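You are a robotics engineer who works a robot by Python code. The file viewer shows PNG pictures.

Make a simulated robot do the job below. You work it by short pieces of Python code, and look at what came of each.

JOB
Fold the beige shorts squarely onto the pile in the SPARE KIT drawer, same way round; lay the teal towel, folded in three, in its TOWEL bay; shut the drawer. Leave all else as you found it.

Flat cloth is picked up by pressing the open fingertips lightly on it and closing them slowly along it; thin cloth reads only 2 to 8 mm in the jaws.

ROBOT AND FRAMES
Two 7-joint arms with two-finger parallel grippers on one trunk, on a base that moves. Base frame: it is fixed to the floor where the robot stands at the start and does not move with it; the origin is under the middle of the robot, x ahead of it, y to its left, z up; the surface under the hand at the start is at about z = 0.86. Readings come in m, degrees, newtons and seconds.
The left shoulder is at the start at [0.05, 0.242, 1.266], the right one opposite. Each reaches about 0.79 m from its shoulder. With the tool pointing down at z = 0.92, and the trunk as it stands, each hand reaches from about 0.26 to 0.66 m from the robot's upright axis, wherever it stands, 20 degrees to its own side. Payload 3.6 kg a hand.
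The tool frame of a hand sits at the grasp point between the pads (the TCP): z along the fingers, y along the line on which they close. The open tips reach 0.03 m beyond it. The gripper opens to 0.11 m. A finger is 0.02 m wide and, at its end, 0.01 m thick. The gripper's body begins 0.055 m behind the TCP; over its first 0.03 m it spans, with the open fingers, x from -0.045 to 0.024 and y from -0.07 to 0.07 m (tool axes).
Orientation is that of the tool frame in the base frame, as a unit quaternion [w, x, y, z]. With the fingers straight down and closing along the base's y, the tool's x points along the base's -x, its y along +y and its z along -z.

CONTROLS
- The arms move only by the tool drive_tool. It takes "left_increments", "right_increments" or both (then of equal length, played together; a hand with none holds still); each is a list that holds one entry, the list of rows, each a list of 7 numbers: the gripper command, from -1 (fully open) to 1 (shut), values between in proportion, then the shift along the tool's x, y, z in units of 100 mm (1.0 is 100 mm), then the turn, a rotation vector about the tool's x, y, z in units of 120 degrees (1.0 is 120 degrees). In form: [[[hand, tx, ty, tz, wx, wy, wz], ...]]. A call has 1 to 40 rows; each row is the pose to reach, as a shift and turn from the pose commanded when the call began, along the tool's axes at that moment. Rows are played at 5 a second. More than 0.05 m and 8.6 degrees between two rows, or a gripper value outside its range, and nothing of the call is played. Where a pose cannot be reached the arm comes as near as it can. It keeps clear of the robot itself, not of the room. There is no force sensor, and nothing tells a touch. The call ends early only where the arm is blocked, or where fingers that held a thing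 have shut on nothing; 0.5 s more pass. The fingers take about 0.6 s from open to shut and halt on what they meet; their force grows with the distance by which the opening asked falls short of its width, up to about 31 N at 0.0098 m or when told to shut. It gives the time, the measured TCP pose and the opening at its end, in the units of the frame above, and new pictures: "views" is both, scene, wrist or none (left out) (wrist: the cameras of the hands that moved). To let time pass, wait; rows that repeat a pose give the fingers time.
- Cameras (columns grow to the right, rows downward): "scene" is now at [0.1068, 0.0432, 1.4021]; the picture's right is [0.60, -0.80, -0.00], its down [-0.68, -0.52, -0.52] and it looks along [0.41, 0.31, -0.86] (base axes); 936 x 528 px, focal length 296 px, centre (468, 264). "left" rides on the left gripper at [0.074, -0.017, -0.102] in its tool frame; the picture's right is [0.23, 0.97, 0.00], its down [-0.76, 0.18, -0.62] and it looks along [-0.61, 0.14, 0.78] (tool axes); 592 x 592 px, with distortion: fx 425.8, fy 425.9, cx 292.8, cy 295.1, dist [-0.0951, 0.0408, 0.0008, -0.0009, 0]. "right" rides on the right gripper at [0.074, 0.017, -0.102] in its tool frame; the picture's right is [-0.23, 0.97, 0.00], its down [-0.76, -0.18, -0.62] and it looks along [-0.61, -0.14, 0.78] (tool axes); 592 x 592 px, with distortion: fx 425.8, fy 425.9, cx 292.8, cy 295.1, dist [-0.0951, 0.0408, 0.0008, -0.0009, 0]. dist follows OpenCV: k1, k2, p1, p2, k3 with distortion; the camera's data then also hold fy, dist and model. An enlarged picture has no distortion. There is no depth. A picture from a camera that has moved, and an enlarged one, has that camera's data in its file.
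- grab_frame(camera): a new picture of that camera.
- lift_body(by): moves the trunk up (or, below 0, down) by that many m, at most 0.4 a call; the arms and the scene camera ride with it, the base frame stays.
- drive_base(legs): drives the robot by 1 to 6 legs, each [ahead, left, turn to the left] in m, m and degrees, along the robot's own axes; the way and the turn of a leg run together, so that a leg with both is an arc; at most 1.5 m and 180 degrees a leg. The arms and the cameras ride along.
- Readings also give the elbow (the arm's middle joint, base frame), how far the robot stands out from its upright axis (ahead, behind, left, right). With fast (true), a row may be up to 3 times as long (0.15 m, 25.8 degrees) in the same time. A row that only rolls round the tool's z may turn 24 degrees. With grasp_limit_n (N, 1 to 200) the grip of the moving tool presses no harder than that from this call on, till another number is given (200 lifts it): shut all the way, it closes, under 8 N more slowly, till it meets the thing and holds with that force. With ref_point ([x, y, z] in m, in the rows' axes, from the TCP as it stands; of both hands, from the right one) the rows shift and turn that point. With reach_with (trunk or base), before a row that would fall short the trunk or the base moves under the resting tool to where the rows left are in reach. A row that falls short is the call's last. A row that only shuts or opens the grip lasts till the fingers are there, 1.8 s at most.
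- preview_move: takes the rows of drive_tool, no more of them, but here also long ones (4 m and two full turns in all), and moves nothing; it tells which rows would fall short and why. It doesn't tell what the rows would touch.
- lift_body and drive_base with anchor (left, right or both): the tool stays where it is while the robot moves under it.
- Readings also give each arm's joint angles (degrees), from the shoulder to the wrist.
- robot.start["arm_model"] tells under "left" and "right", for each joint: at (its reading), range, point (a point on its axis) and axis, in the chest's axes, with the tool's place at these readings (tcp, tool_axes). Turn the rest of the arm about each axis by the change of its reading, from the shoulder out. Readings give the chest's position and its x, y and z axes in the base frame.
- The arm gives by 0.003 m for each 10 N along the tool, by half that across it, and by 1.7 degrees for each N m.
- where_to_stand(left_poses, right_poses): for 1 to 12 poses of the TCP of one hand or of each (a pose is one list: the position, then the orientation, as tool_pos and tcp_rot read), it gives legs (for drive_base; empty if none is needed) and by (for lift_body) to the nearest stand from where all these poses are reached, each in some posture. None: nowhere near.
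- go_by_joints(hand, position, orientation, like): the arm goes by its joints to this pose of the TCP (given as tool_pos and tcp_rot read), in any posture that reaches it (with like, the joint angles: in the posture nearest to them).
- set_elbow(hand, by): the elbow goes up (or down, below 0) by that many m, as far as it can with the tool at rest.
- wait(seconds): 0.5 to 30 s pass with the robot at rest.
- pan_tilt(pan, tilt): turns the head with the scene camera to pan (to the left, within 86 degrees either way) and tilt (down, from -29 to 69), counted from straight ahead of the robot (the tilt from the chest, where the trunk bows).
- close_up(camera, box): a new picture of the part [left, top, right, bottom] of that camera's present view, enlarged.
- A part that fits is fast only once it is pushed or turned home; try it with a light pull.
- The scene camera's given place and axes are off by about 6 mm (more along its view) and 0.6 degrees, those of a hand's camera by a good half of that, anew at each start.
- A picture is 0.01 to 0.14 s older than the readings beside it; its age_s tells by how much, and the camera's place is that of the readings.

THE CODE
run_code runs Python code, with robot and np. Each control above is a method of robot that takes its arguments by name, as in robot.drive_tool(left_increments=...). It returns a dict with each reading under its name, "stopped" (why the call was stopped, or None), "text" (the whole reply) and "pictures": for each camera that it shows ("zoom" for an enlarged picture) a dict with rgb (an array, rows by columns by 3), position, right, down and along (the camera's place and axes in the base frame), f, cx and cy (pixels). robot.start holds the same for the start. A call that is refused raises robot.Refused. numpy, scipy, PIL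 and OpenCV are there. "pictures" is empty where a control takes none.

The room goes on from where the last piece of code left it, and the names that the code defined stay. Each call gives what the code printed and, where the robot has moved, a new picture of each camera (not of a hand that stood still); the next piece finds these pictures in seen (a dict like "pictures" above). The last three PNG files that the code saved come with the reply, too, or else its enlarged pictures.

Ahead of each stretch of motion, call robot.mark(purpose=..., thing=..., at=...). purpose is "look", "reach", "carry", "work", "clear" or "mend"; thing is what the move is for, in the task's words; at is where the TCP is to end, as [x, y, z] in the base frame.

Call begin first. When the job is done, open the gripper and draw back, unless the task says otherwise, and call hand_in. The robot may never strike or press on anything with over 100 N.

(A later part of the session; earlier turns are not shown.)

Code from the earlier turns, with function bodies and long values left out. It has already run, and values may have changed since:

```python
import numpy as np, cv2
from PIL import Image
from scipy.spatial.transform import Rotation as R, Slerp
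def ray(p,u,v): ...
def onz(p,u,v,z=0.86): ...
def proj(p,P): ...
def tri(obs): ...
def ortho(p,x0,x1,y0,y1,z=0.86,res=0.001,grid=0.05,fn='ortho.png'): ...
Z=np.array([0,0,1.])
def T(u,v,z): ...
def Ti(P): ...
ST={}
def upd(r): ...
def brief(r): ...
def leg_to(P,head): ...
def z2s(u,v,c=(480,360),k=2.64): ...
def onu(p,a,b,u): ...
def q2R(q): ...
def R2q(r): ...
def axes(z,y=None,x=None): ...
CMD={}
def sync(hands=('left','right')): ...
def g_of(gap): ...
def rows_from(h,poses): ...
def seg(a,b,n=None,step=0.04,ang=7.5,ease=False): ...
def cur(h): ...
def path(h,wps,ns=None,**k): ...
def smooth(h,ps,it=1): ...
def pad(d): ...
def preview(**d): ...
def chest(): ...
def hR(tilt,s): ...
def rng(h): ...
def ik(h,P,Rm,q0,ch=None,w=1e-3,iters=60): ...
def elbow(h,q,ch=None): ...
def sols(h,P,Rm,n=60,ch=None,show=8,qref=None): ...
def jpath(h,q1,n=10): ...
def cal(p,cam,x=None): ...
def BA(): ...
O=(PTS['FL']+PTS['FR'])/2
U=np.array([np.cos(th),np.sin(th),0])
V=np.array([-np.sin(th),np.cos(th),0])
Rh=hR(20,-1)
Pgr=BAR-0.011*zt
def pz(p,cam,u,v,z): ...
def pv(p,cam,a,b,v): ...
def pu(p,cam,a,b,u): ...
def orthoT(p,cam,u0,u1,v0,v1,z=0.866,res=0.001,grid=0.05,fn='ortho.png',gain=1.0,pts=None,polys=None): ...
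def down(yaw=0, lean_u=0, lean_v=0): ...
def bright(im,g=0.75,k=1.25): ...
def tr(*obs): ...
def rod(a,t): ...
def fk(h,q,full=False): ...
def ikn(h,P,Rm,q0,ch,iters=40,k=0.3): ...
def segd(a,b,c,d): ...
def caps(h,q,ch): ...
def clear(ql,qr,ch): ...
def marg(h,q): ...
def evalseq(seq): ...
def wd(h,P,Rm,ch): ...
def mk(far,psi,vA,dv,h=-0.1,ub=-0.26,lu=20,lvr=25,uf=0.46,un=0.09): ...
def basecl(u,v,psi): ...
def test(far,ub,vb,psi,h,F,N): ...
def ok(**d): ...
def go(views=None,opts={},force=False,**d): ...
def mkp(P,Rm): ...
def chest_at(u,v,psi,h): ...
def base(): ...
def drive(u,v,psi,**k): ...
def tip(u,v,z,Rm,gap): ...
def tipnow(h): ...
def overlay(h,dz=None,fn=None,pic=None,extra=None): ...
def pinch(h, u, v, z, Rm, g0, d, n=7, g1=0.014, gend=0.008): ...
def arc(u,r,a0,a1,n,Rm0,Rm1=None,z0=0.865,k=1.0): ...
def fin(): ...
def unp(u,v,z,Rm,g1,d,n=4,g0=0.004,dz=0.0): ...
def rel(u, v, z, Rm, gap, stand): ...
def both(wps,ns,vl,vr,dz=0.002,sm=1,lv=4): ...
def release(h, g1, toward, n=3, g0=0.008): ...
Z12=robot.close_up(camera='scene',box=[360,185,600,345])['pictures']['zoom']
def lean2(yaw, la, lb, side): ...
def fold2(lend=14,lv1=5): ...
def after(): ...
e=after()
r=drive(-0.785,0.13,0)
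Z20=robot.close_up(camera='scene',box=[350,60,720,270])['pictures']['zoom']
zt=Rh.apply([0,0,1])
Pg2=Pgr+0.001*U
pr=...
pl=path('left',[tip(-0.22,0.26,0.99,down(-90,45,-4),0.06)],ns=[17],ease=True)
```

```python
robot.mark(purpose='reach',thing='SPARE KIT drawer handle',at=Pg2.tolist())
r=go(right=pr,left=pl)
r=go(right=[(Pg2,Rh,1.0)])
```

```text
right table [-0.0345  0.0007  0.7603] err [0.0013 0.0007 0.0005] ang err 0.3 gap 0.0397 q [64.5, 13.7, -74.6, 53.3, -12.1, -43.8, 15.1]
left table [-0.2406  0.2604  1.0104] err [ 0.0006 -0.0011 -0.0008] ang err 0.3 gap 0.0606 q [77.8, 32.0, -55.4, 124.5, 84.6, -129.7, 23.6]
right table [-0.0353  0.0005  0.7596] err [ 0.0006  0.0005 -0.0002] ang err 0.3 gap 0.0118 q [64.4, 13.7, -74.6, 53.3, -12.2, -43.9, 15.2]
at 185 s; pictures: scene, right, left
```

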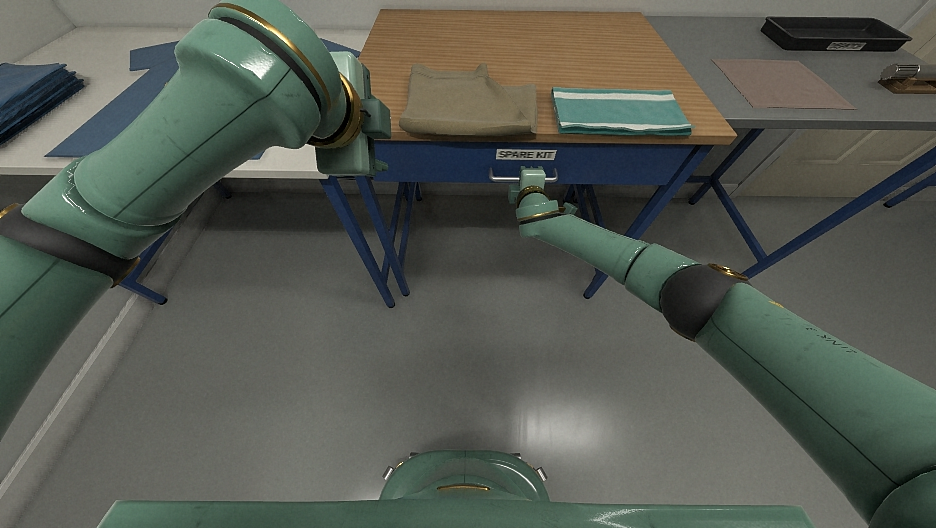

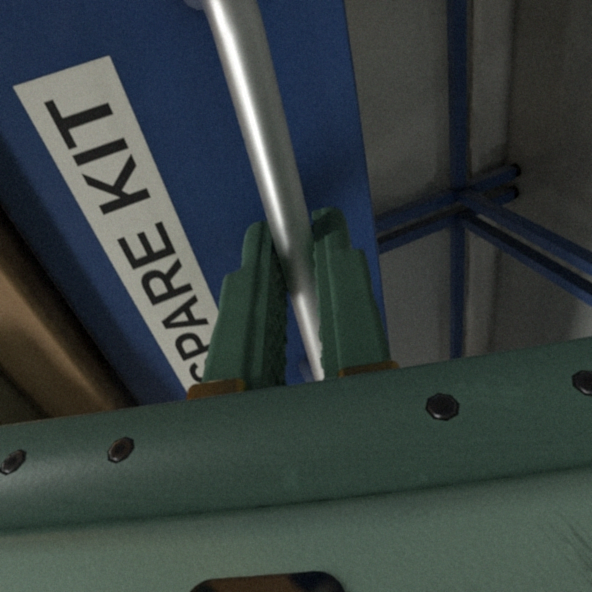

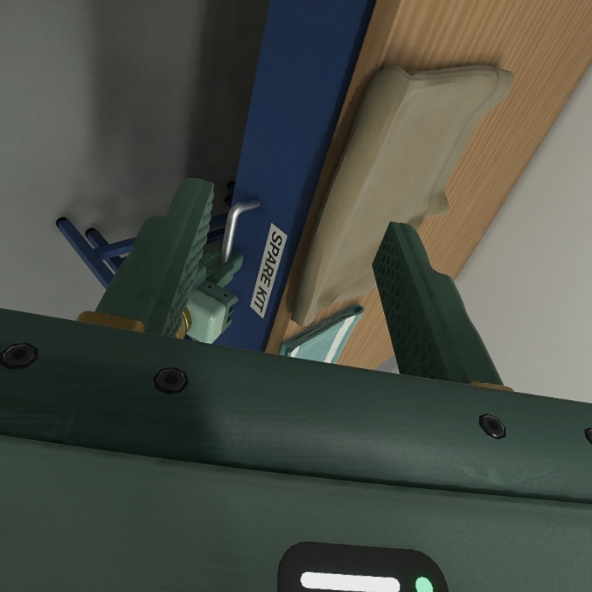

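```python
robot.mark(purpose='work',thing='SPARE KIT drawer',at=(Pg2-0.41*U).tolist())
r=go(right=path('right',[(Pg2-0.365*U,Rh,1)],ns=[16],ease=True))
for dd in(0.382,0.399,0.416):
    err=(np.array(ST['right_tool_pos'])-CMD['right'][0])@U
    if err>0.004 or r['stopped']: break
    r=go(right=path('right',[(Pg2-dd*U,Rh,1)],ns=[1]))
print(tipnow('right'))
```

```text
right table [-0.3988 -0.0013  0.7583] err [ 0.002  -0.0013 -0.0015] ang err 0.5 gap 0.0118 q [21.1, 38.5, -76.9, 125.5, -24.4, -96.0, 26.4]
right table [-0.4159 -0.0015  0.7581] err [ 0.002  -0.0015 -0.0017] ang err 0.4 gap 0.0118 q [18.8, 38.8, -77.7, 126.7, -26.5, -97.3, 27.1]
right table [-0.4332 -0.0017  0.758 ] err [ 0.0016 -0.0017 -0.0018] ang err 0.4 gap 0.0118 q [16.4, 39.1, -78.7, 127.7, -28.9, -98.5, 27.8]
right table [-0.4501 -0.0015  0.758 ] err [ 0.0017 -0.0015 -0.0018] ang err 0.4 gap 0.0118 q [15.2, 39.4, -80.8, 128.5, -30.4, -100.8, 29.5]
[-0.4219 -0.0016  0.7478]
at 191 s; pictures: scene, right
```

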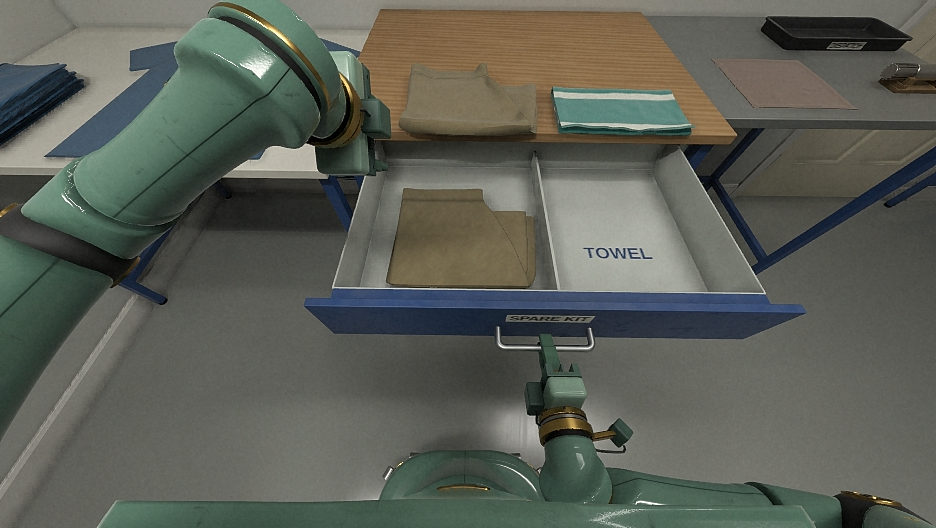

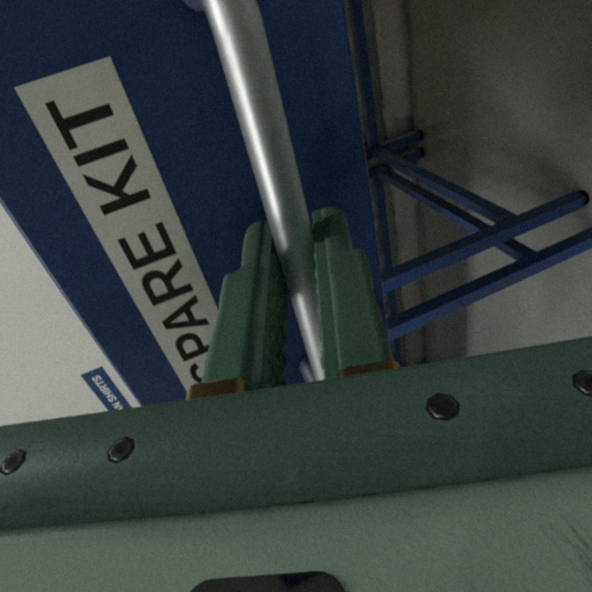

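```python
S21=seen['scene'];L21=seen['left']
Z21=robot.close_up(camera='scene',box=[310,50,790,321])['pictures']['zoom']
orthoT(Z21,'scene',-0.42,0.05,-0.4,0.42,z=0.755,res=0.001,fn='a.png',gain=1.3)
orthoT(Z21,'scene',-0.42,0.05,-0.4,0.42,z=0.82,res=0.001,fn='b.png',gain=1.3)
print('pile',[np.round(pz(S21,'scene',a,b,0.755),3) for a,b in[(403,188),(483,189),(387,284),(529,287)]])
RSL=down(-90,60,0);RSR=down(90,60,0)
def tipax(u,v,z,Rm,gap,back):
    P,Rm,g=tip(u,v,z,Rm,gap);return (P-back*Rm.apply([0,0,1]),Rm,g)
P0=CMD['right'][0]
pr=path('right',[(P0,Rh,g_of(0.035)),(P0-0.034*zt-0.015*V,Rh,g_of(0.04))],ns=[1,2])
a=pr[-1]
pr2=seg(a,(T(-0.475,-0.03,0.86),down(90,64,0),g_of(0.05)),3)
pr2+=seg(pr2[-1],(T(-0.38,-0.01,0.96),RSR,g_of(0.07)),4)
pr2+=seg(pr2[-1],tipax(0.003,0.04,0.877,RSR,0.075,0.07),8)
P=np.array([a[0]]+[p[0] for p in pr2]);P[1:-1]=0.25*P[:-2]+0.5*P[1:-1]+0.25*P[2:]
pr+= [(P[i+1],p[1],p[2]) for i,p in enumerate(pr2)]
pl=path('left',[tipax(0.003,0.247,0.877,RSL,0.075,0.07)],ns=[len(pr)],ease=True)
print(ok(left=pl,right=pr))
for P,Rm,g in pr:
    gap=(1-g)*0.055;y=Rm.apply([0,1,0]);y=y*np.sign(y[2])
    print(np.round(Ti(P+0.03*Rm.apply([0,0,1])+y*(gap/2+0.01)),3),np.round(Ti(P+0.03*Rm.apply([0,0,1])-y*(gap/2+0.01)),3),np.round(Ti(P-0.055*Rm.apply([0,0,1])-y*0.07),3))
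```

```text
pile [array([-0.06 ,  0.292,  0.755]), array([-0.059,  0.101,  0.755]), array([-0.321,  0.289,  0.755]), array([-0.323,  0.016,  0.755])]
right hand would fall short: row 3, 4, 5, 6, 7, 8, 9, 10, 11, 12, 13 (row 3: the arm would meet the robot's body; short by 0.019 m and 0.0 degrees; another posture of the arm reaches the last pose; with reach_with the robot looks for a place from which the rows are in reach)
False
[-0.414 -0.     0.775] [-0.433 -0.     0.724] [-0.527 -0.     0.713]
[-0.43  -0.008  0.782] [-0.449 -0.008  0.728] [-0.543 -0.008  0.719]
[-0.445 -0.015  0.789] [-0.466 -0.015  0.733] [-0.559 -0.015  0.724]
[-0.441 -0.02   0.819] [-0.465 -0.02   0.76 ] [-0.558 -0.02   0.757]
[-0.437 -0.025  0.849] [-0.464 -0.025  0.788] [-0.557 -0.025  0.789]
[-0.427 -0.028  0.877] [-0.458 -0.028  0.814] [-0.55  -0.028  0.82 ]
[-0.407 -0.025  0.905] [-0.442 -0.025  0.838] [-0.532 -0.025  0.848]
[-0.382 -0.02   0.931] [-0.42  -0.02   0.861] [-0.509 -0.02   0.874]
[-0.357 -0.015  0.958] [-0.398 -0.015  0.883] [-0.486 -0.015  0.9  ]
[-0.328 -0.01   0.977] [-0.373 -0.01   0.899] [-0.459 -0.01   0.92 ]
[-0.294 -0.004  0.98 ] [-0.34  -0.004  0.902] [-0.426 -0.004  0.923]
[-0.257  0.002  0.976] [-0.303  0.003  0.897] [-0.389  0.003  0.919]
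[-0.22   0.009  0.972] [-0.266  0.009  0.893] [-0.351  0.009  0.915]
[-0.183  0.015  0.969] [-0.229  0.015  0.888] [-0.314  0.015  0.91 ]
[-0.145  0.021  0.965] [-0.192  0.021  0.884] [-0.277  0.021  0.906]
[-0.108  0.027  0.961] [-0.155  0.028  0.88 ] [-0.24   0.028  0.902]
[-0.071  0.034  0.957] [-0.118  0.034  0.875] [-0.203  0.034  0.898]
[-0.034  0.04   0.953] [-0.081  0.04   0.871] [-0.166  0.04   0.894]
at 191 s; pictures: scene, a.png, b.png
```

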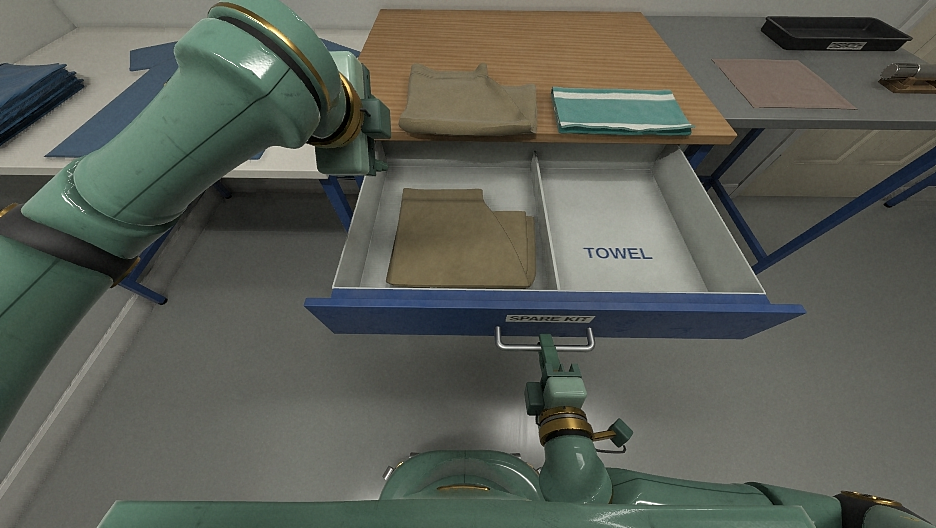

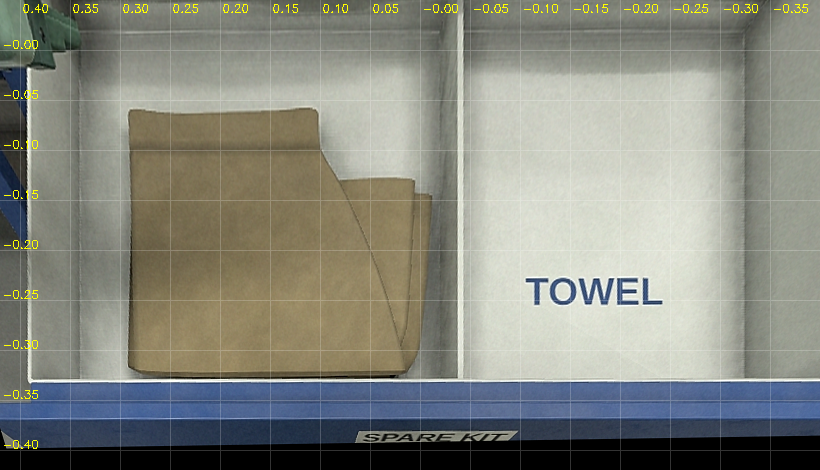

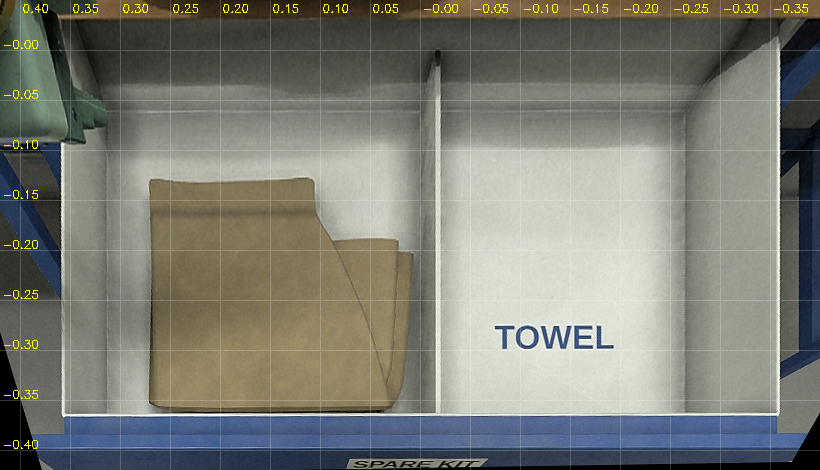

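```python
BARn=P0+0.011*zt
def leave(lean,yaw,dv):
    Ra=R.from_rotvec(np.radians(yaw)*Z)*down(90,lean,0);za=Ra.apply([0,0,1])
    ps=[(P0,Rh,g_of(0.03))]
    ps+=seg(ps[-1],(BARn-0.022*za+dv*0.5*V,Ra,g_of(0.03)),3)
    ps+=seg(ps[-1],(BARn-0.048*za+dv*V,Ra,g_of(0.035)),1)
    a=ps[-1]
    q=seg(a,(T(-0.465,-0.045,0.87),Ra,g_of(0.04)),3)
    q+=seg(q[-1],(T(-0.37,-0.01,0.96),RSR,g_of(0.07)),4)
    q+=seg(q[-1],tipax(0.003,0.04,0.877,RSR,0.075,0.07),8)
    P=np.array([a[0]]+[p[0] for p in q]);P[1:-1]=0.25*P[:-2]+0.5*P[1:-1]+0.25*P[2:]
    return ps+[(P[i+1],p[1],p[2]) for i,p in enumerate(q)]
for lean,yaw,dv in[(55,12,-0.02),(58,20,-0.02),(52,0,-0.03)]:
    pr=leave(lean,yaw,dv);pl=path('left',[tipax(0.003,0.247,0.877,RSL,0.075,0.07)],ns=[len(pr)],ease=True)
    g=ok(left=pl,right=pr);print(lean,yaw,g)
    if g: break
for P,Rm,g in pr[:13]:
    gap=(1-g)*0.055;y=Rm.apply([0,1,0]);y=y*np.sign(y[2])
    print(np.round(Ti(P+0.03*Rm.apply([0,0,1])+y*(gap/2+0.01)),3),np.round(Ti(P+0.03*Rm.apply([0,0,1])-y*(gap/2+0.01)),3),np.round(Ti(P-0.055*Rm.apply([0,0,1])+y*0.07),3))
print(Ti(BARn))
```

```text
right hand would fall short: row 5, 6, 7, 8, 9, 10, 11, 12, 13, 14, 15, 16 (row 5: joint 4 at its end (1 is at the shoulder); short by 0.015 m and 0.0 degrees; another posture of the arm reaches the last pose; with reach_with the robot looks for a place from which the rows are in reach)
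55 12 False
right hand would fall short: row 5, 6, 7, 8, 9, 10, 11, 12, 13, 14, 15, 16, 17 (row 5: joint 4 at its end (1 is at the shoulder); short by 0.007 m and 0.0 degrees; another posture of the arm reaches the last pose; with reach_with the robot looks for a place from which the rows are in reach)
58 20 False
right hand would fall short: row 5, 6, 7, 8, 9, 10, 11, 12, 13, 14, 15 (row 5: the arm would meet the robot's body; short by 0.03 m and 0.0 degrees; another posture of the arm reaches the last pose; with reach_with the robot looks for a place from which the rows are in reach)
52 0 False
[-0.415 -0.     0.773] [-0.432 -0.     0.726] [-0.48  -0.     0.844]
[-0.416 -0.005  0.772] [-0.438 -0.005  0.727] [-0.473 -0.005  0.85 ]
[-0.418 -0.01   0.772] [-0.444 -0.01   0.729] [-0.466 -0.01   0.855]
[-0.42  -0.015  0.771] [-0.451 -0.015  0.731] [-0.459 -0.015  0.859]
[-0.439 -0.03   0.789] [-0.473 -0.03   0.745] [-0.48  -0.03   0.875]
[-0.433 -0.035  0.818] [-0.468 -0.035  0.773] [-0.475 -0.035  0.903]
[-0.428 -0.04   0.846] [-0.464 -0.04   0.8  ] [-0.47  -0.04   0.931]
[-0.418 -0.042  0.874] [-0.455 -0.042  0.826] [-0.461 -0.042  0.958]
[-0.397 -0.036  0.902] [-0.437 -0.036  0.848] [-0.445 -0.036  0.981]
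[-0.372 -0.028  0.929] [-0.414 -0.027  0.867] [-0.424 -0.028  1.004]
[-0.346 -0.019  0.957] [-0.39  -0.019  0.887] [-0.403 -0.019  1.026]
[-0.319 -0.011  0.977] [-0.364 -0.011  0.899] [-0.38  -0.011  1.041]
[-0.286 -0.004  0.98 ] [-0.331 -0.004  0.902] [-0.347 -0.004  1.044]
[-0.4415 -0.      0.756 ]
at 191 s; pictures: scene
```

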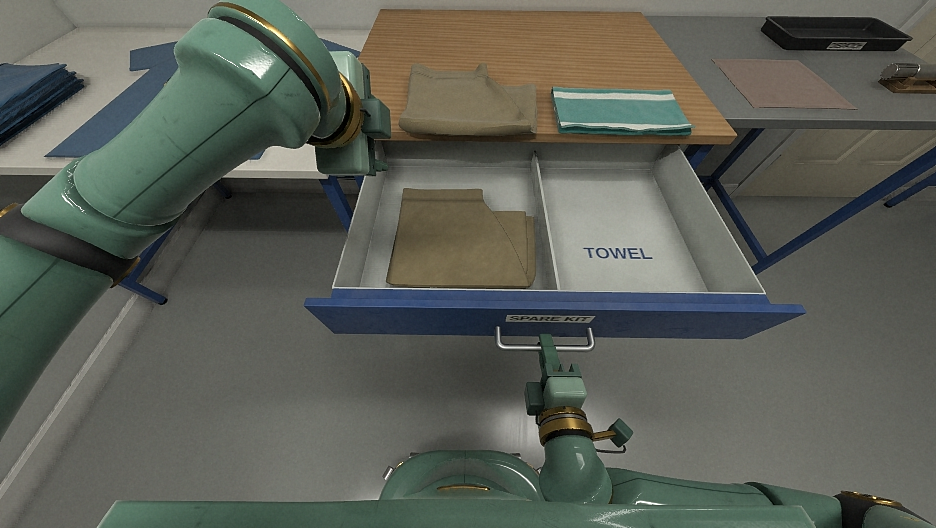

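```python
robot.mark(purpose='clear',thing='SPARE KIT drawer handle',at=T(-0.25,0.04,0.95).tolist())
r=upd(robot.lift_body(by=0.13,anchor='both'));brief(r);sync()
P0,Rh_=CMD['right'];zt=Rh.apply([0,0,1]);BARn=P0+0.011*zt
st=(-0.69,0.14,0)
def leave(lean,yaw,dv):
    Ra=R.from_rotvec(np.radians(yaw)*Z)*down(90,lean,0);za=Ra.apply([0,0,1])
    ps=[(P0,Rh_,g_of(0.03))]
    ps+=seg(ps[-1],(BARn-0.022*za+dv*0.5*V,Ra,g_of(0.03)),2)
    ps+=seg(ps[-1],(BARn-0.048*za+dv*V,Ra,g_of(0.035)),1)
    a=ps[-1]
    q=seg(a,(T(-0.462,-0.02,0.87),Ra,g_of(0.04)),3)
    q+=seg(q[-1],(T(-0.37,0.0,0.96),RSR,g_of(0.07)),4)
    q+=seg(q[-1],rel(-0.10,0.04,0.937,RSR,0.075,st),5)
    P=np.array([a[0]]+[p[0] for p in q]);P[1:-1]=0.25*P[:-2]+0.5*P[1:-1]+0.25*P[2:]
    return ps+[(P[i+1],p[1],p[2]) for i,p in enumerate(q)]
for lean,yaw,dv in[(60,0,-0.01),(58,8,-0.02),(60,12,-0.02)]:
    pr=leave(lean,yaw,dv);pl=path('left',[rel(-0.10,0.247,0.937,RSL,0.075,st)],ns=[len(pr)],ease=True)
    g=ok(left=pl,right=pr);print(lean,yaw,g)
    if g: break
for P,Rm,g in pr[:13]:
    gap=(1-g)*0.055;y=Rm.apply([0,1,0]);y=y*np.sign(y[2])
    print(np.round(Ti(P+0.03*Rm.apply([0,0,1])+y*(gap/2+0.01)),3),np.round(Ti(P+0.03*Rm.apply([0,0,1])-y*(gap/2+0.01)),3),np.round(Ti(P-0.055*Rm.apply([0,0,1])+y*0.07),3))
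print(Ti(BARn))
```

```text
stopped None | time_s 193.5 | left_tool_pos [-0.0627, 0.4156, 1.0089] | left_tcp_rot [0.262, 0.591, 0.711, 0.275] | left_finger_gap 0.0606 | right_tool_pos [-0.2198, 0.121, 0.7579] | right_tcp_rot [-0.442, 0.628, -0.526, 0.365] | right_finger_gap 0.0118 | robot x, y, heading [-0.571, 0.1871, 11.1] | chest position [-0.5366, 0.1956, 1.2443] | trunk travel left (down, up) [-0.36, 0.403] | 
left table [-0.2406  0.2599  1.0089] q [57.5, 32.5, -62.4, 112.5, 53.4, -100.8, 5.7] elbow [-0.5045  0.5204  1.0818]
right table [-0.4493 -0.0007  0.7579] q [15.2, 31.4, -84.9, 96.1, -36.0, -87.8, 46.1] elbow [-0.6769 -0.247   0.9661]
60 0 True
[-0.413 -0.001  0.771] [-0.43  -0.001  0.724] [-0.477 -0.001  0.843]
[-0.416 -0.003  0.771] [-0.437 -0.003  0.726] [-0.474 -0.003  0.848]
[-0.42  -0.006  0.772] [-0.445 -0.006  0.728] [-0.471 -0.006  0.853]
[-0.441 -0.011  0.787] [-0.468 -0.011  0.739] [-0.493 -0.011  0.866]
[-0.434 -0.014  0.818] [-0.463 -0.014  0.769] [-0.487 -0.014  0.897]
[-0.428 -0.017  0.85 ] [-0.457 -0.017  0.799] [-0.481 -0.017  0.928]
[-0.417 -0.018  0.879] [-0.447 -0.018  0.827] [-0.47  -0.018  0.956]
[-0.396 -0.015  0.907] [-0.43  -0.015  0.848] [-0.452 -0.015  0.981]
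[-0.371 -0.01   0.932] [-0.409 -0.01   0.868] [-0.429 -0.01   1.003]
[-0.346 -0.005  0.958] [-0.388 -0.005  0.887] [-0.406 -0.005  1.026]
[-0.32   0.     0.978] [-0.365  0.     0.9  ] [-0.381  0.     1.042]
[-0.291  0.007  0.983] [-0.336  0.007  0.904] [-0.352  0.007  1.047]
[-0.26   0.014  0.982] [-0.306  0.013  0.902] [-0.322  0.013  1.045]
[-0.4389 -0.0007  0.7541]
at 193 s; pictures: scene
```

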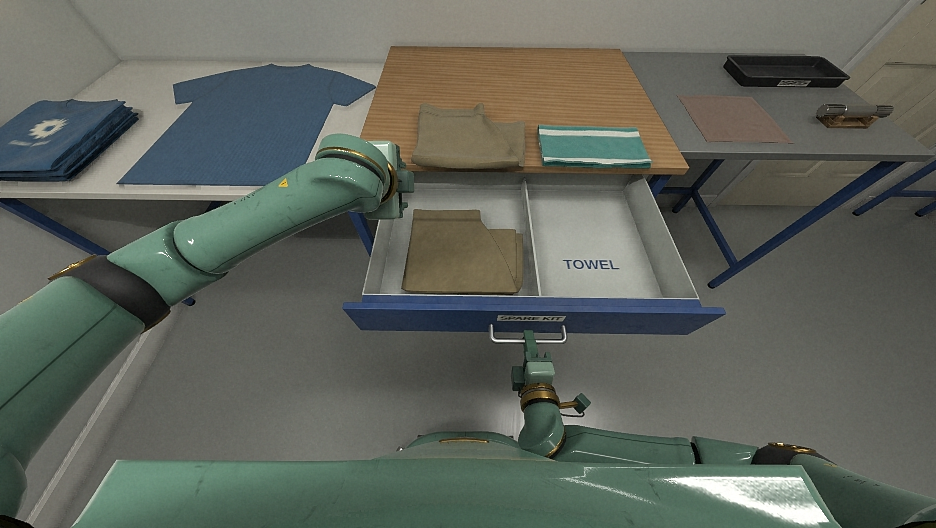

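```python
robot.mark(purpose='reach',thing='beige shorts',at=tip(0.003,0.04,0.877,RSR,0.07)[0].tolist())
go(left=pl,right=pr)
r=drive(*st);print(tipnow('left'),tipnow('right'))
```

```text
left table [-0.2195  0.2413  0.9541] err [-0.0004  0.0006  0.0021] ang err 0.3 gap 0.074 q [51.1, 28.0, -71.2, 103.2, 19.1, -85.9, 10.1]
right table [-0.22    0.0365  0.9534] err [-0.0026  0.0028  0.0014] ang err 0.2 gap 0.0758 q [44.7, 24.3, -63.1, 102.8, 16.2, -85.7, 2.8]
stopped None | time_s 200.2 | left_tool_pos [0.0518, 0.4232, 0.9543] | left_tcp_rot [0.321, 0.553, 0.664, 0.386] | left_finger_gap 0.074 | right_tool_pos [0.0867, 0.2221, 0.9536] | right_tcp_rot [-0.384, 0.667, -0.553, 0.32] | right_finger_gap 0.0758 | robot x, y, heading [-0.4855, 0.2175, 10.4] | chest position [-0.4496, 0.2231, 1.2466] | trunk travel left (down, up) [-0.36, 0.403] | 
left table [-0.1266  0.2462  0.9543] q [51.1, 28.0, -71.2, 103.2, 19.1, -85.9, 10.1] elbow [-0.4227  0.5049  1.049 ]
right table [-0.1294  0.0422  0.9536] q [44.7, 24.3, -63.1, 102.8, 16.3, -85.8, 2.8] elbow [-0.4421 -0.2057  1.0242]
base [-0.6926  0.1431 -0.2209]
[-0.1006  0.2462  0.9394] [-0.1034  0.0421  0.9386]
at 200 s; pictures: scene, right, left
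```

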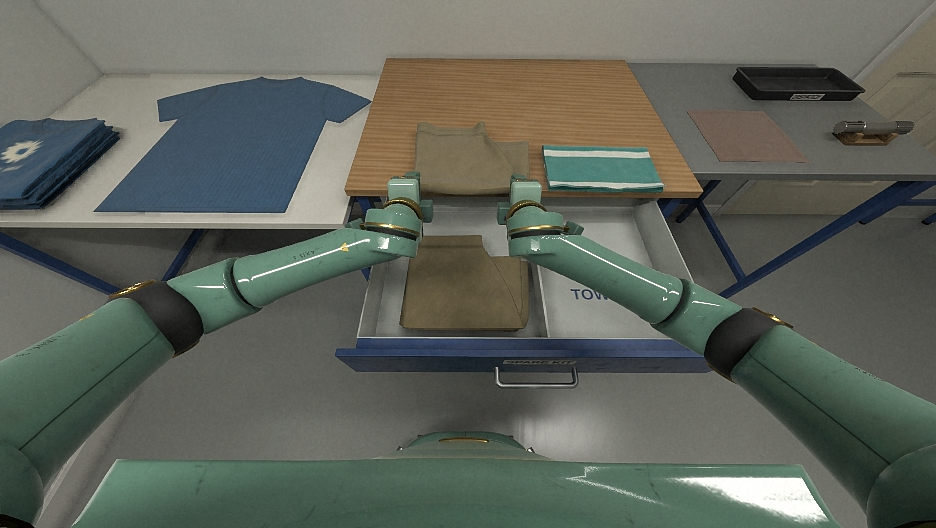

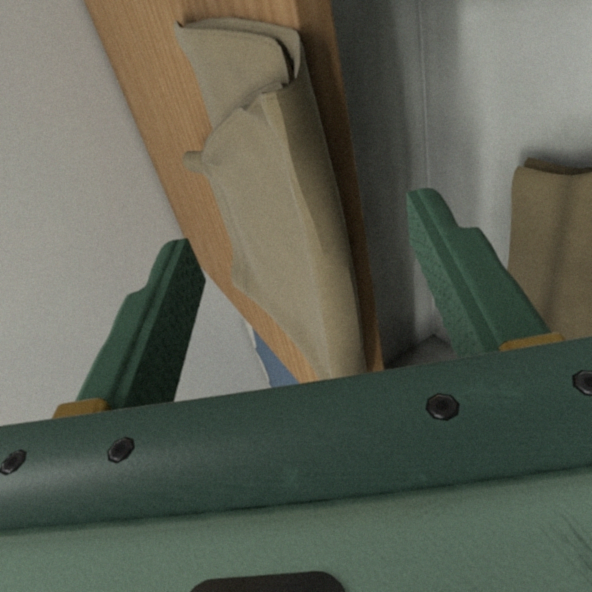

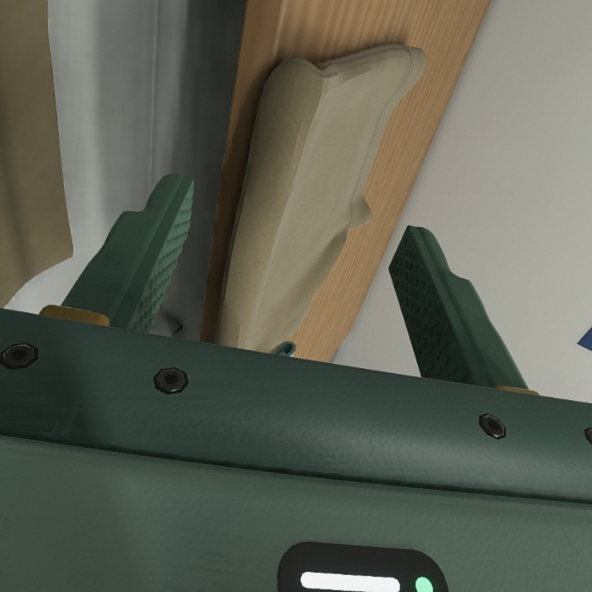

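```python
L22=seen['left'];R22=seen['right'];S22=seen['scene']
def section(views,v,fn):
    tiles=[]
    for cam,p in views:
        pc=cal(p,cam);res=0.0003;us=np.arange(-0.06,0.04,res);zs=np.arange(0.93,0.83,-res)
        Zz,Uu=np.meshgrid(zs,us,indexing='ij');P=O+Uu.reshape(-1,1)*U+v*V+Zz.reshape(-1,1)*Z
        uv=proj(pc,P).reshape(Uu.shape+(2,)).astype(np.float32)
        im=bright(cv2.remap(np.ascontiguousarray(p['rgb']),uv[...,0],uv[...,1],cv2.INTER_CUBIC)).copy()
        rc=lambda u,z:(int((u+0.06)/res),int((0.93-z)/res))
        for g in np.arange(-0.06,0.04,0.02): cv2.line(im,rc(g,0.93),rc(g,0.83),(255,255,255),1);cv2.putText(im,'%.2f'%g,rc(g,0.925),0,0.35,(255,255,0),1)
        for g in np.arange(0.84,0.93,0.02): cv2.line(im,rc(-0.06,g),rc(0.04,g),(255,255,255),1);cv2.putText(im,'%.2f'%g,rc(-0.06,g),0,0.35,(255,255,0),1)
        cv2.rectangle(im,rc(0,0.862),rc(0.04,0.842),(255,0,0),1)
        tiles.append(im)
    Image.fromarray(np.concatenate(tiles,1)).save(fn)
section([('left',L22),('scene',Z12),('scene',Z20)],0.247,'a.png')
section([('right',R22),('scene',Z12),('scene',Z20)],0.04,'b.png')
print('pile now',[np.round(pz(S22,'scene',a,b,0.755),3) for a,b in[(400,325),(520,330)]])
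```

```text
pile now [array([-0.314,  0.291,  0.755]), array([-0.324,  0.023,  0.755])]
at 200 s; pictures: a.png, b.png
```

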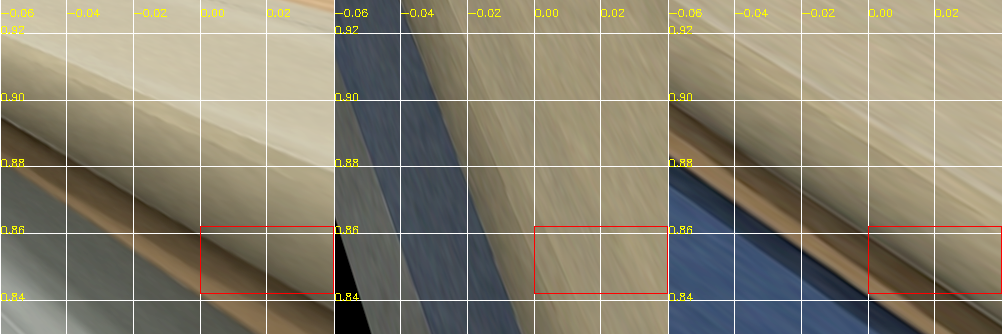

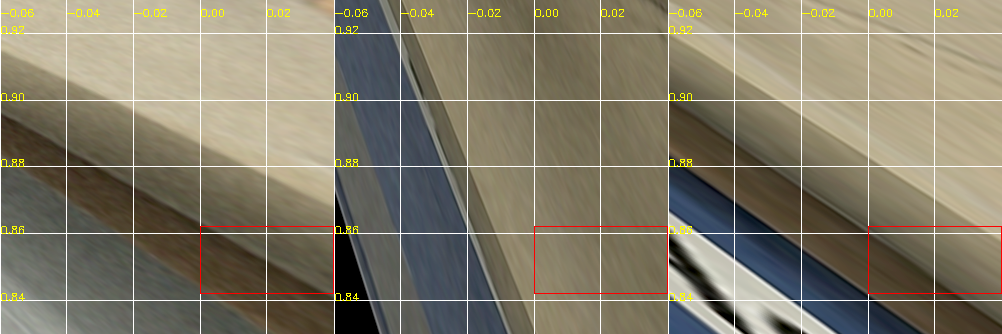

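```python
d={}
for h,v,Rm,z in(('left',0.247,RSL,0.880),('right',0.042,RSR,0.883)):
    ps=path(h,[tipax(0.007,v,z,Rm,0.075,0.03),tip(0.007,v,z,Rm,0.07)],ns=[3,3])
    ps+=[tip(0.007,v,z,Rm,g) for g in(0.058,0.046,0.034,0.022,None,None)]
    d[h]=ps
go(**d);print(tipnow('left'),tipnow('right'))
```

```text
left table [-0.019   0.2472  0.8947] err [-0.      0.0002 -0.0003] ang err 0.2 gap 0.0084 q [58.5, 15.9, -75.2, 65.6, 11.3, -56.8, 3.5]
right table [-0.0186  0.0422  0.8983] err [0.0004 0.0002 0.0003] ang err 0.3 gap 0.0084 q [54.9, 13.4, -67.5, 64.9, 8.6, -56.2, -2.9]
[0.0069 0.2472 0.8796] [0.0074 0.0424 0.8833]
at 209 s; pictures: scene, right, left
```

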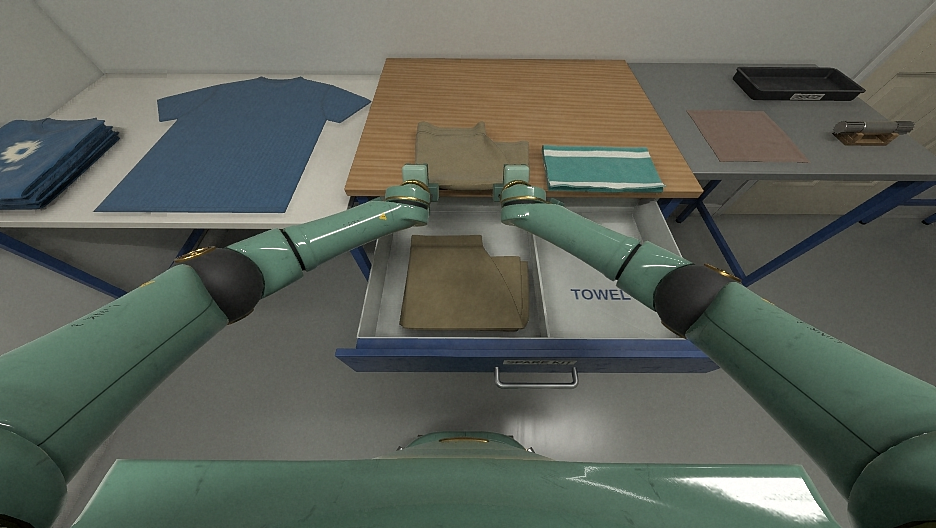

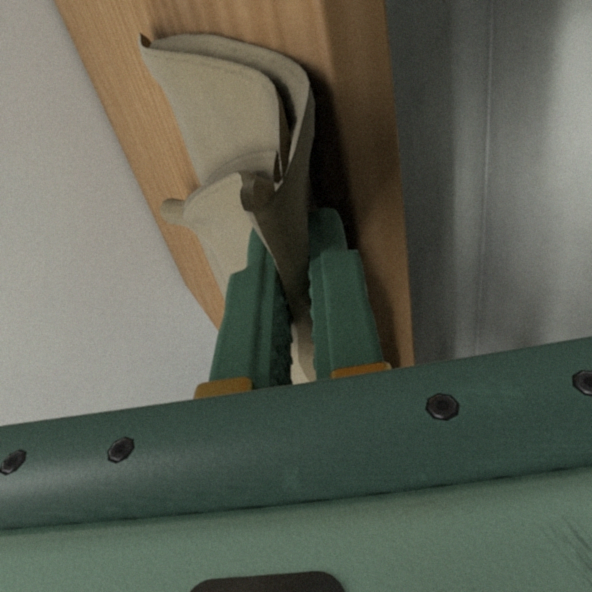

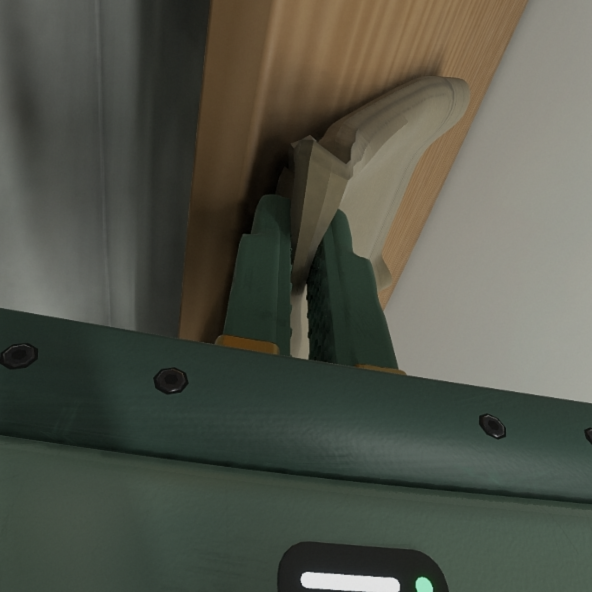

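```python
robot.mark(purpose='carry',thing='beige shorts',at=T(-0.292,0.252,0.805).tolist())
d1=both([(0.003,0.92,55),(-0.015,1.03,36),(-0.055,1.115,20)],[2,5,5],0.251,0.045,dz=0.003,lv=2)
sv=dict(CMD)
for h in d1: CMD[h]=(d1[h][-1][0],d1[h][-1][1])
d2=both([(-0.058,1.06,20),(-0.055,0.992,20),(-0.105,0.935,18),(-0.245,0.805,10),(-0.288,0.776,6)],[3,3,4,9,4],0.252,0.046,dz=0.003,lv=2)
CMD.update(sv)
print(ok(**{h:d1[h]+d2[h] for h in d1}))
r=go(**d1);print(tipnow('left'),tipnow('right'))
```

```text
True
left table [-0.0652  0.2521  1.1427] err [ 0.0001  0.0001 -0.0005] ang err 0.2 gap 0.0082 q [89.1, 16.3, -62.4, 69.8, 100.7, -118.7, -4.3]
right table [-0.0647  0.0447  1.146 ] err [ 0.0005  0.0007 -0.0002] ang err 0.3 gap 0.0082 q [84.1, 10.0, -50.9, 67.7, 94.7, -127.8, -2.8]
[-0.0549  0.251   1.1145] [-0.0544  0.0457  1.1179]
at 213 s; pictures: scene, right, left
```

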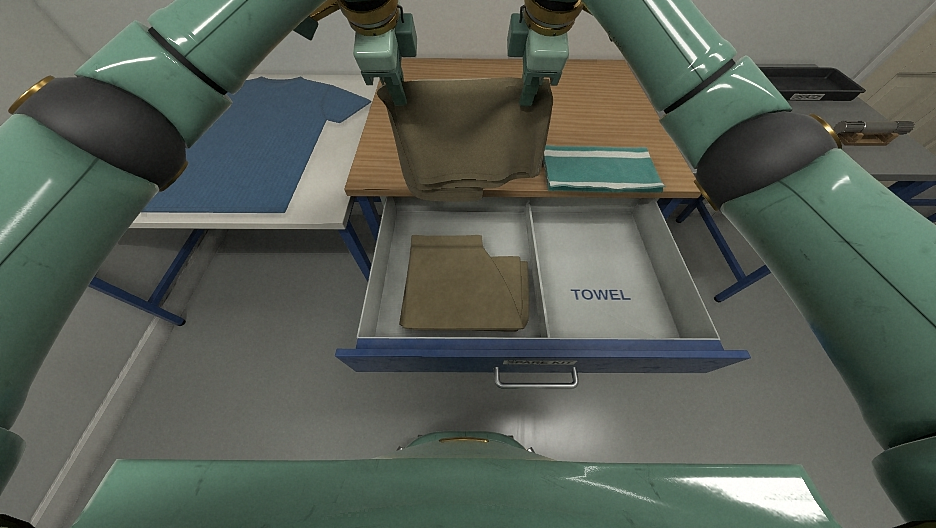

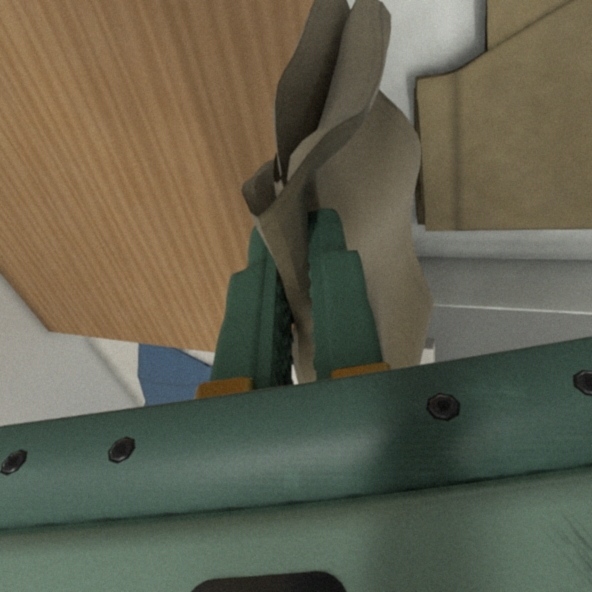

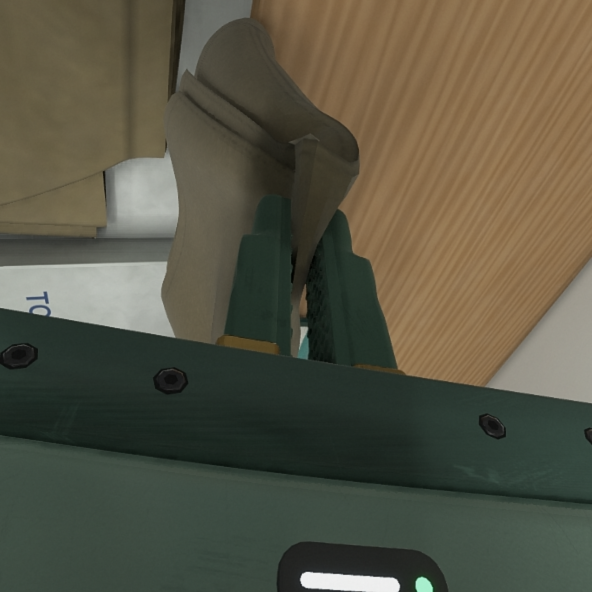

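```python
d2=both([(-0.076,1.095,19),(-0.074,1.04,20),(-0.064,0.993,20),(-0.11,0.94,18),(-0.245,0.808,10),(-0.288,0.777,6)],[2,3,3,4,9,4],0.252,0.046,dz=0.003,lv=2)
r=go(views='both',**d2);print(tipnow('left'),tipnow('right'))
P_=r['pictures']
Z23=robot.close_up(camera='scene',box=[350,200,590,350])['pictures']['zoom']
orthoT(Z23,'scene',-0.38,0.02,-0.08,0.38,z=0.775,res=0.0007,fn='a.png',gain=1.4);
```

```text
left table [-0.2911  0.2531  0.8068] err [ 0.  0. -0.] ang err 0.3 gap 0.008 q [48.2, 30.4, -77.2, 101.1, 72.5, -96.9, 8.2]
right table [-0.2906  0.0453  0.8098] err [ 0.0006  0.0004 -0.    ] ang err 0.2 gap 0.0082 q [39.5, 24.8, -65.0, 99.8, 70.4, -106.8, 5.9]
[-0.2878  0.252   0.777 ] [-0.2875  0.0464  0.78  ]
at 221 s; pictures: scene, right, left, a.png
```

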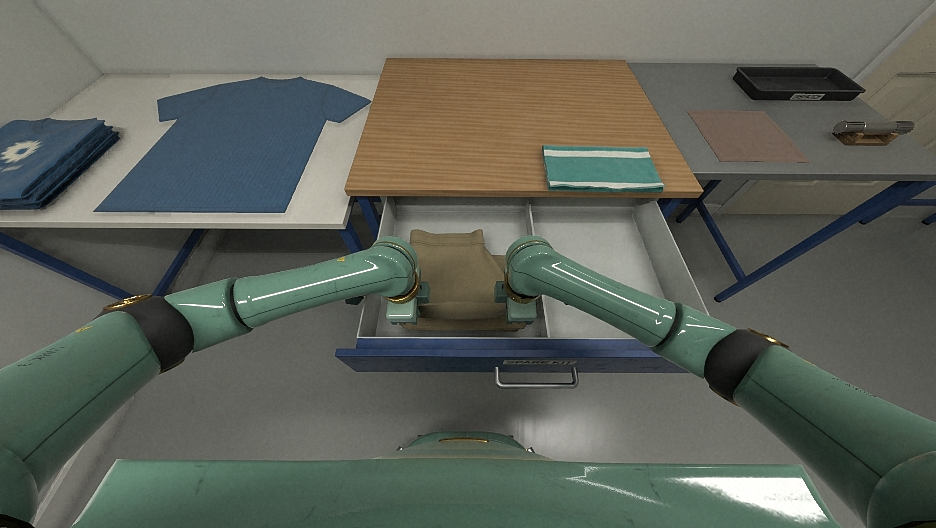

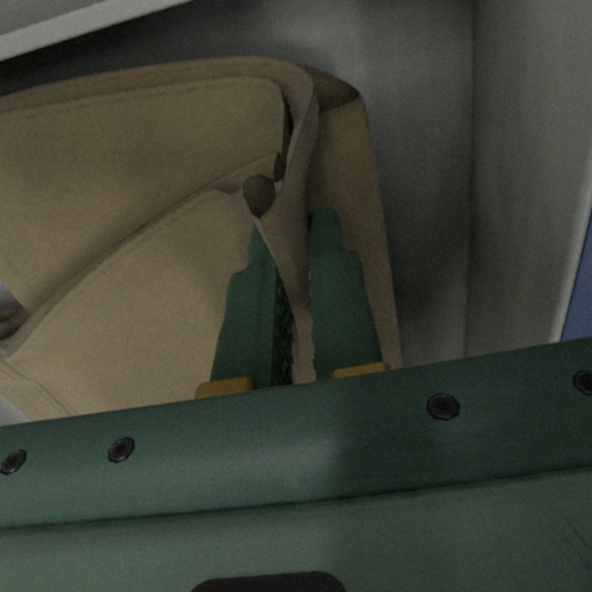

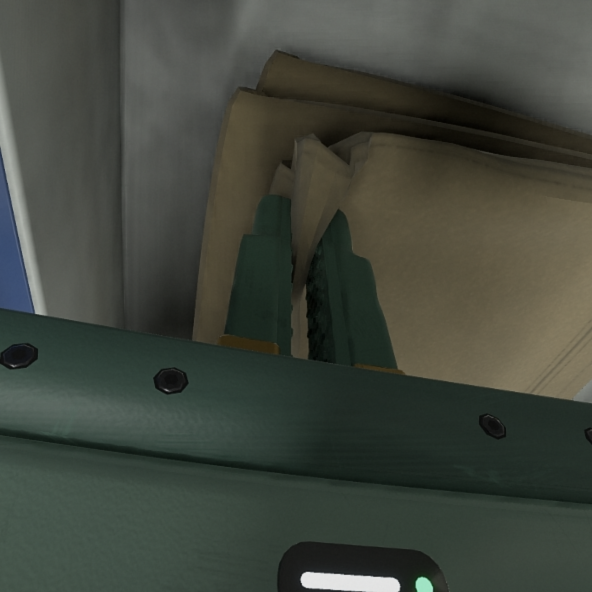

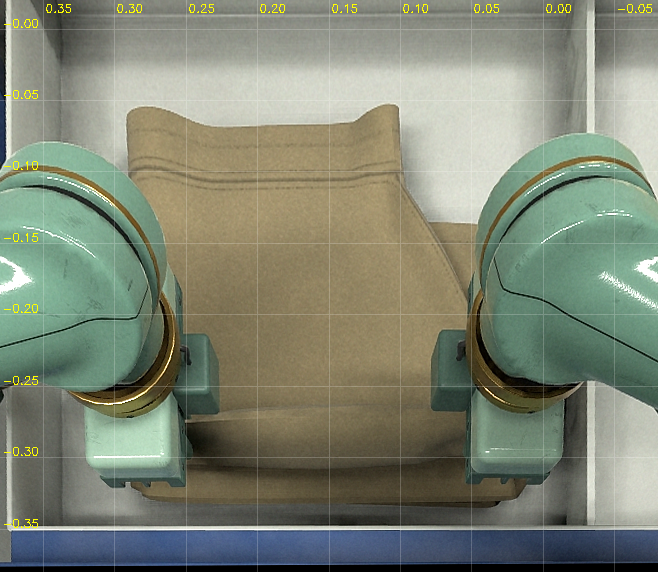

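```python
d={}
for h in('left','right'):
    ps=release(h,0.046,-U);P,Rm,g=ps[-1];s=1 if h=='left' else -1
    a=(P-0.013*U+0.014*Z,Rm,g);b=(P-0.014*U+0.05*Z,Rm,g)
    c_=(P+0.07*U+0.17*Z+s*0.035*V,down(-90*s,32,-2*s),g)
    d[h]=ps+seg(ps[-1],a,2)+seg(a,b,2)+seg(b,c_,5)
robot.mark(purpose='clear',thing='beige shorts',at=d['left'][-1][0].tolist())
r=go(views='both',**d)
Z24=robot.close_up(camera='scene',box=[350,200,590,350])['pictures']['zoom']
PP=[(-0.06,0.291),(-0.06,0.101),(-0.1,0.099),(-0.322,0.016),(-0.322,0.289)]
orthoT(Z24,'scene',-0.38,0.02,-0.08,0.38,z=0.777,res=0.0007,fn='a.png',gain=1.4,polys=[PP]);
```

```text
left table [-0.2397  0.2888  0.9747] err [ 0.0003  0.0008 -0.0001] ang err 0.3 gap 0.046 q [59.2, 41.6, -71.7, 125.7, 68.2, -108.8, 20.3]
right table [-0.239   0.0095  0.9783] err [ 0.001  -0.0005  0.0005] ang err 0.2 gap 0.0461 q [48.9, 34.0, -59.3, 124.4, 68.4, -119.8, 17.3]
at 224 s; pictures: scene, right, left, a.png
```

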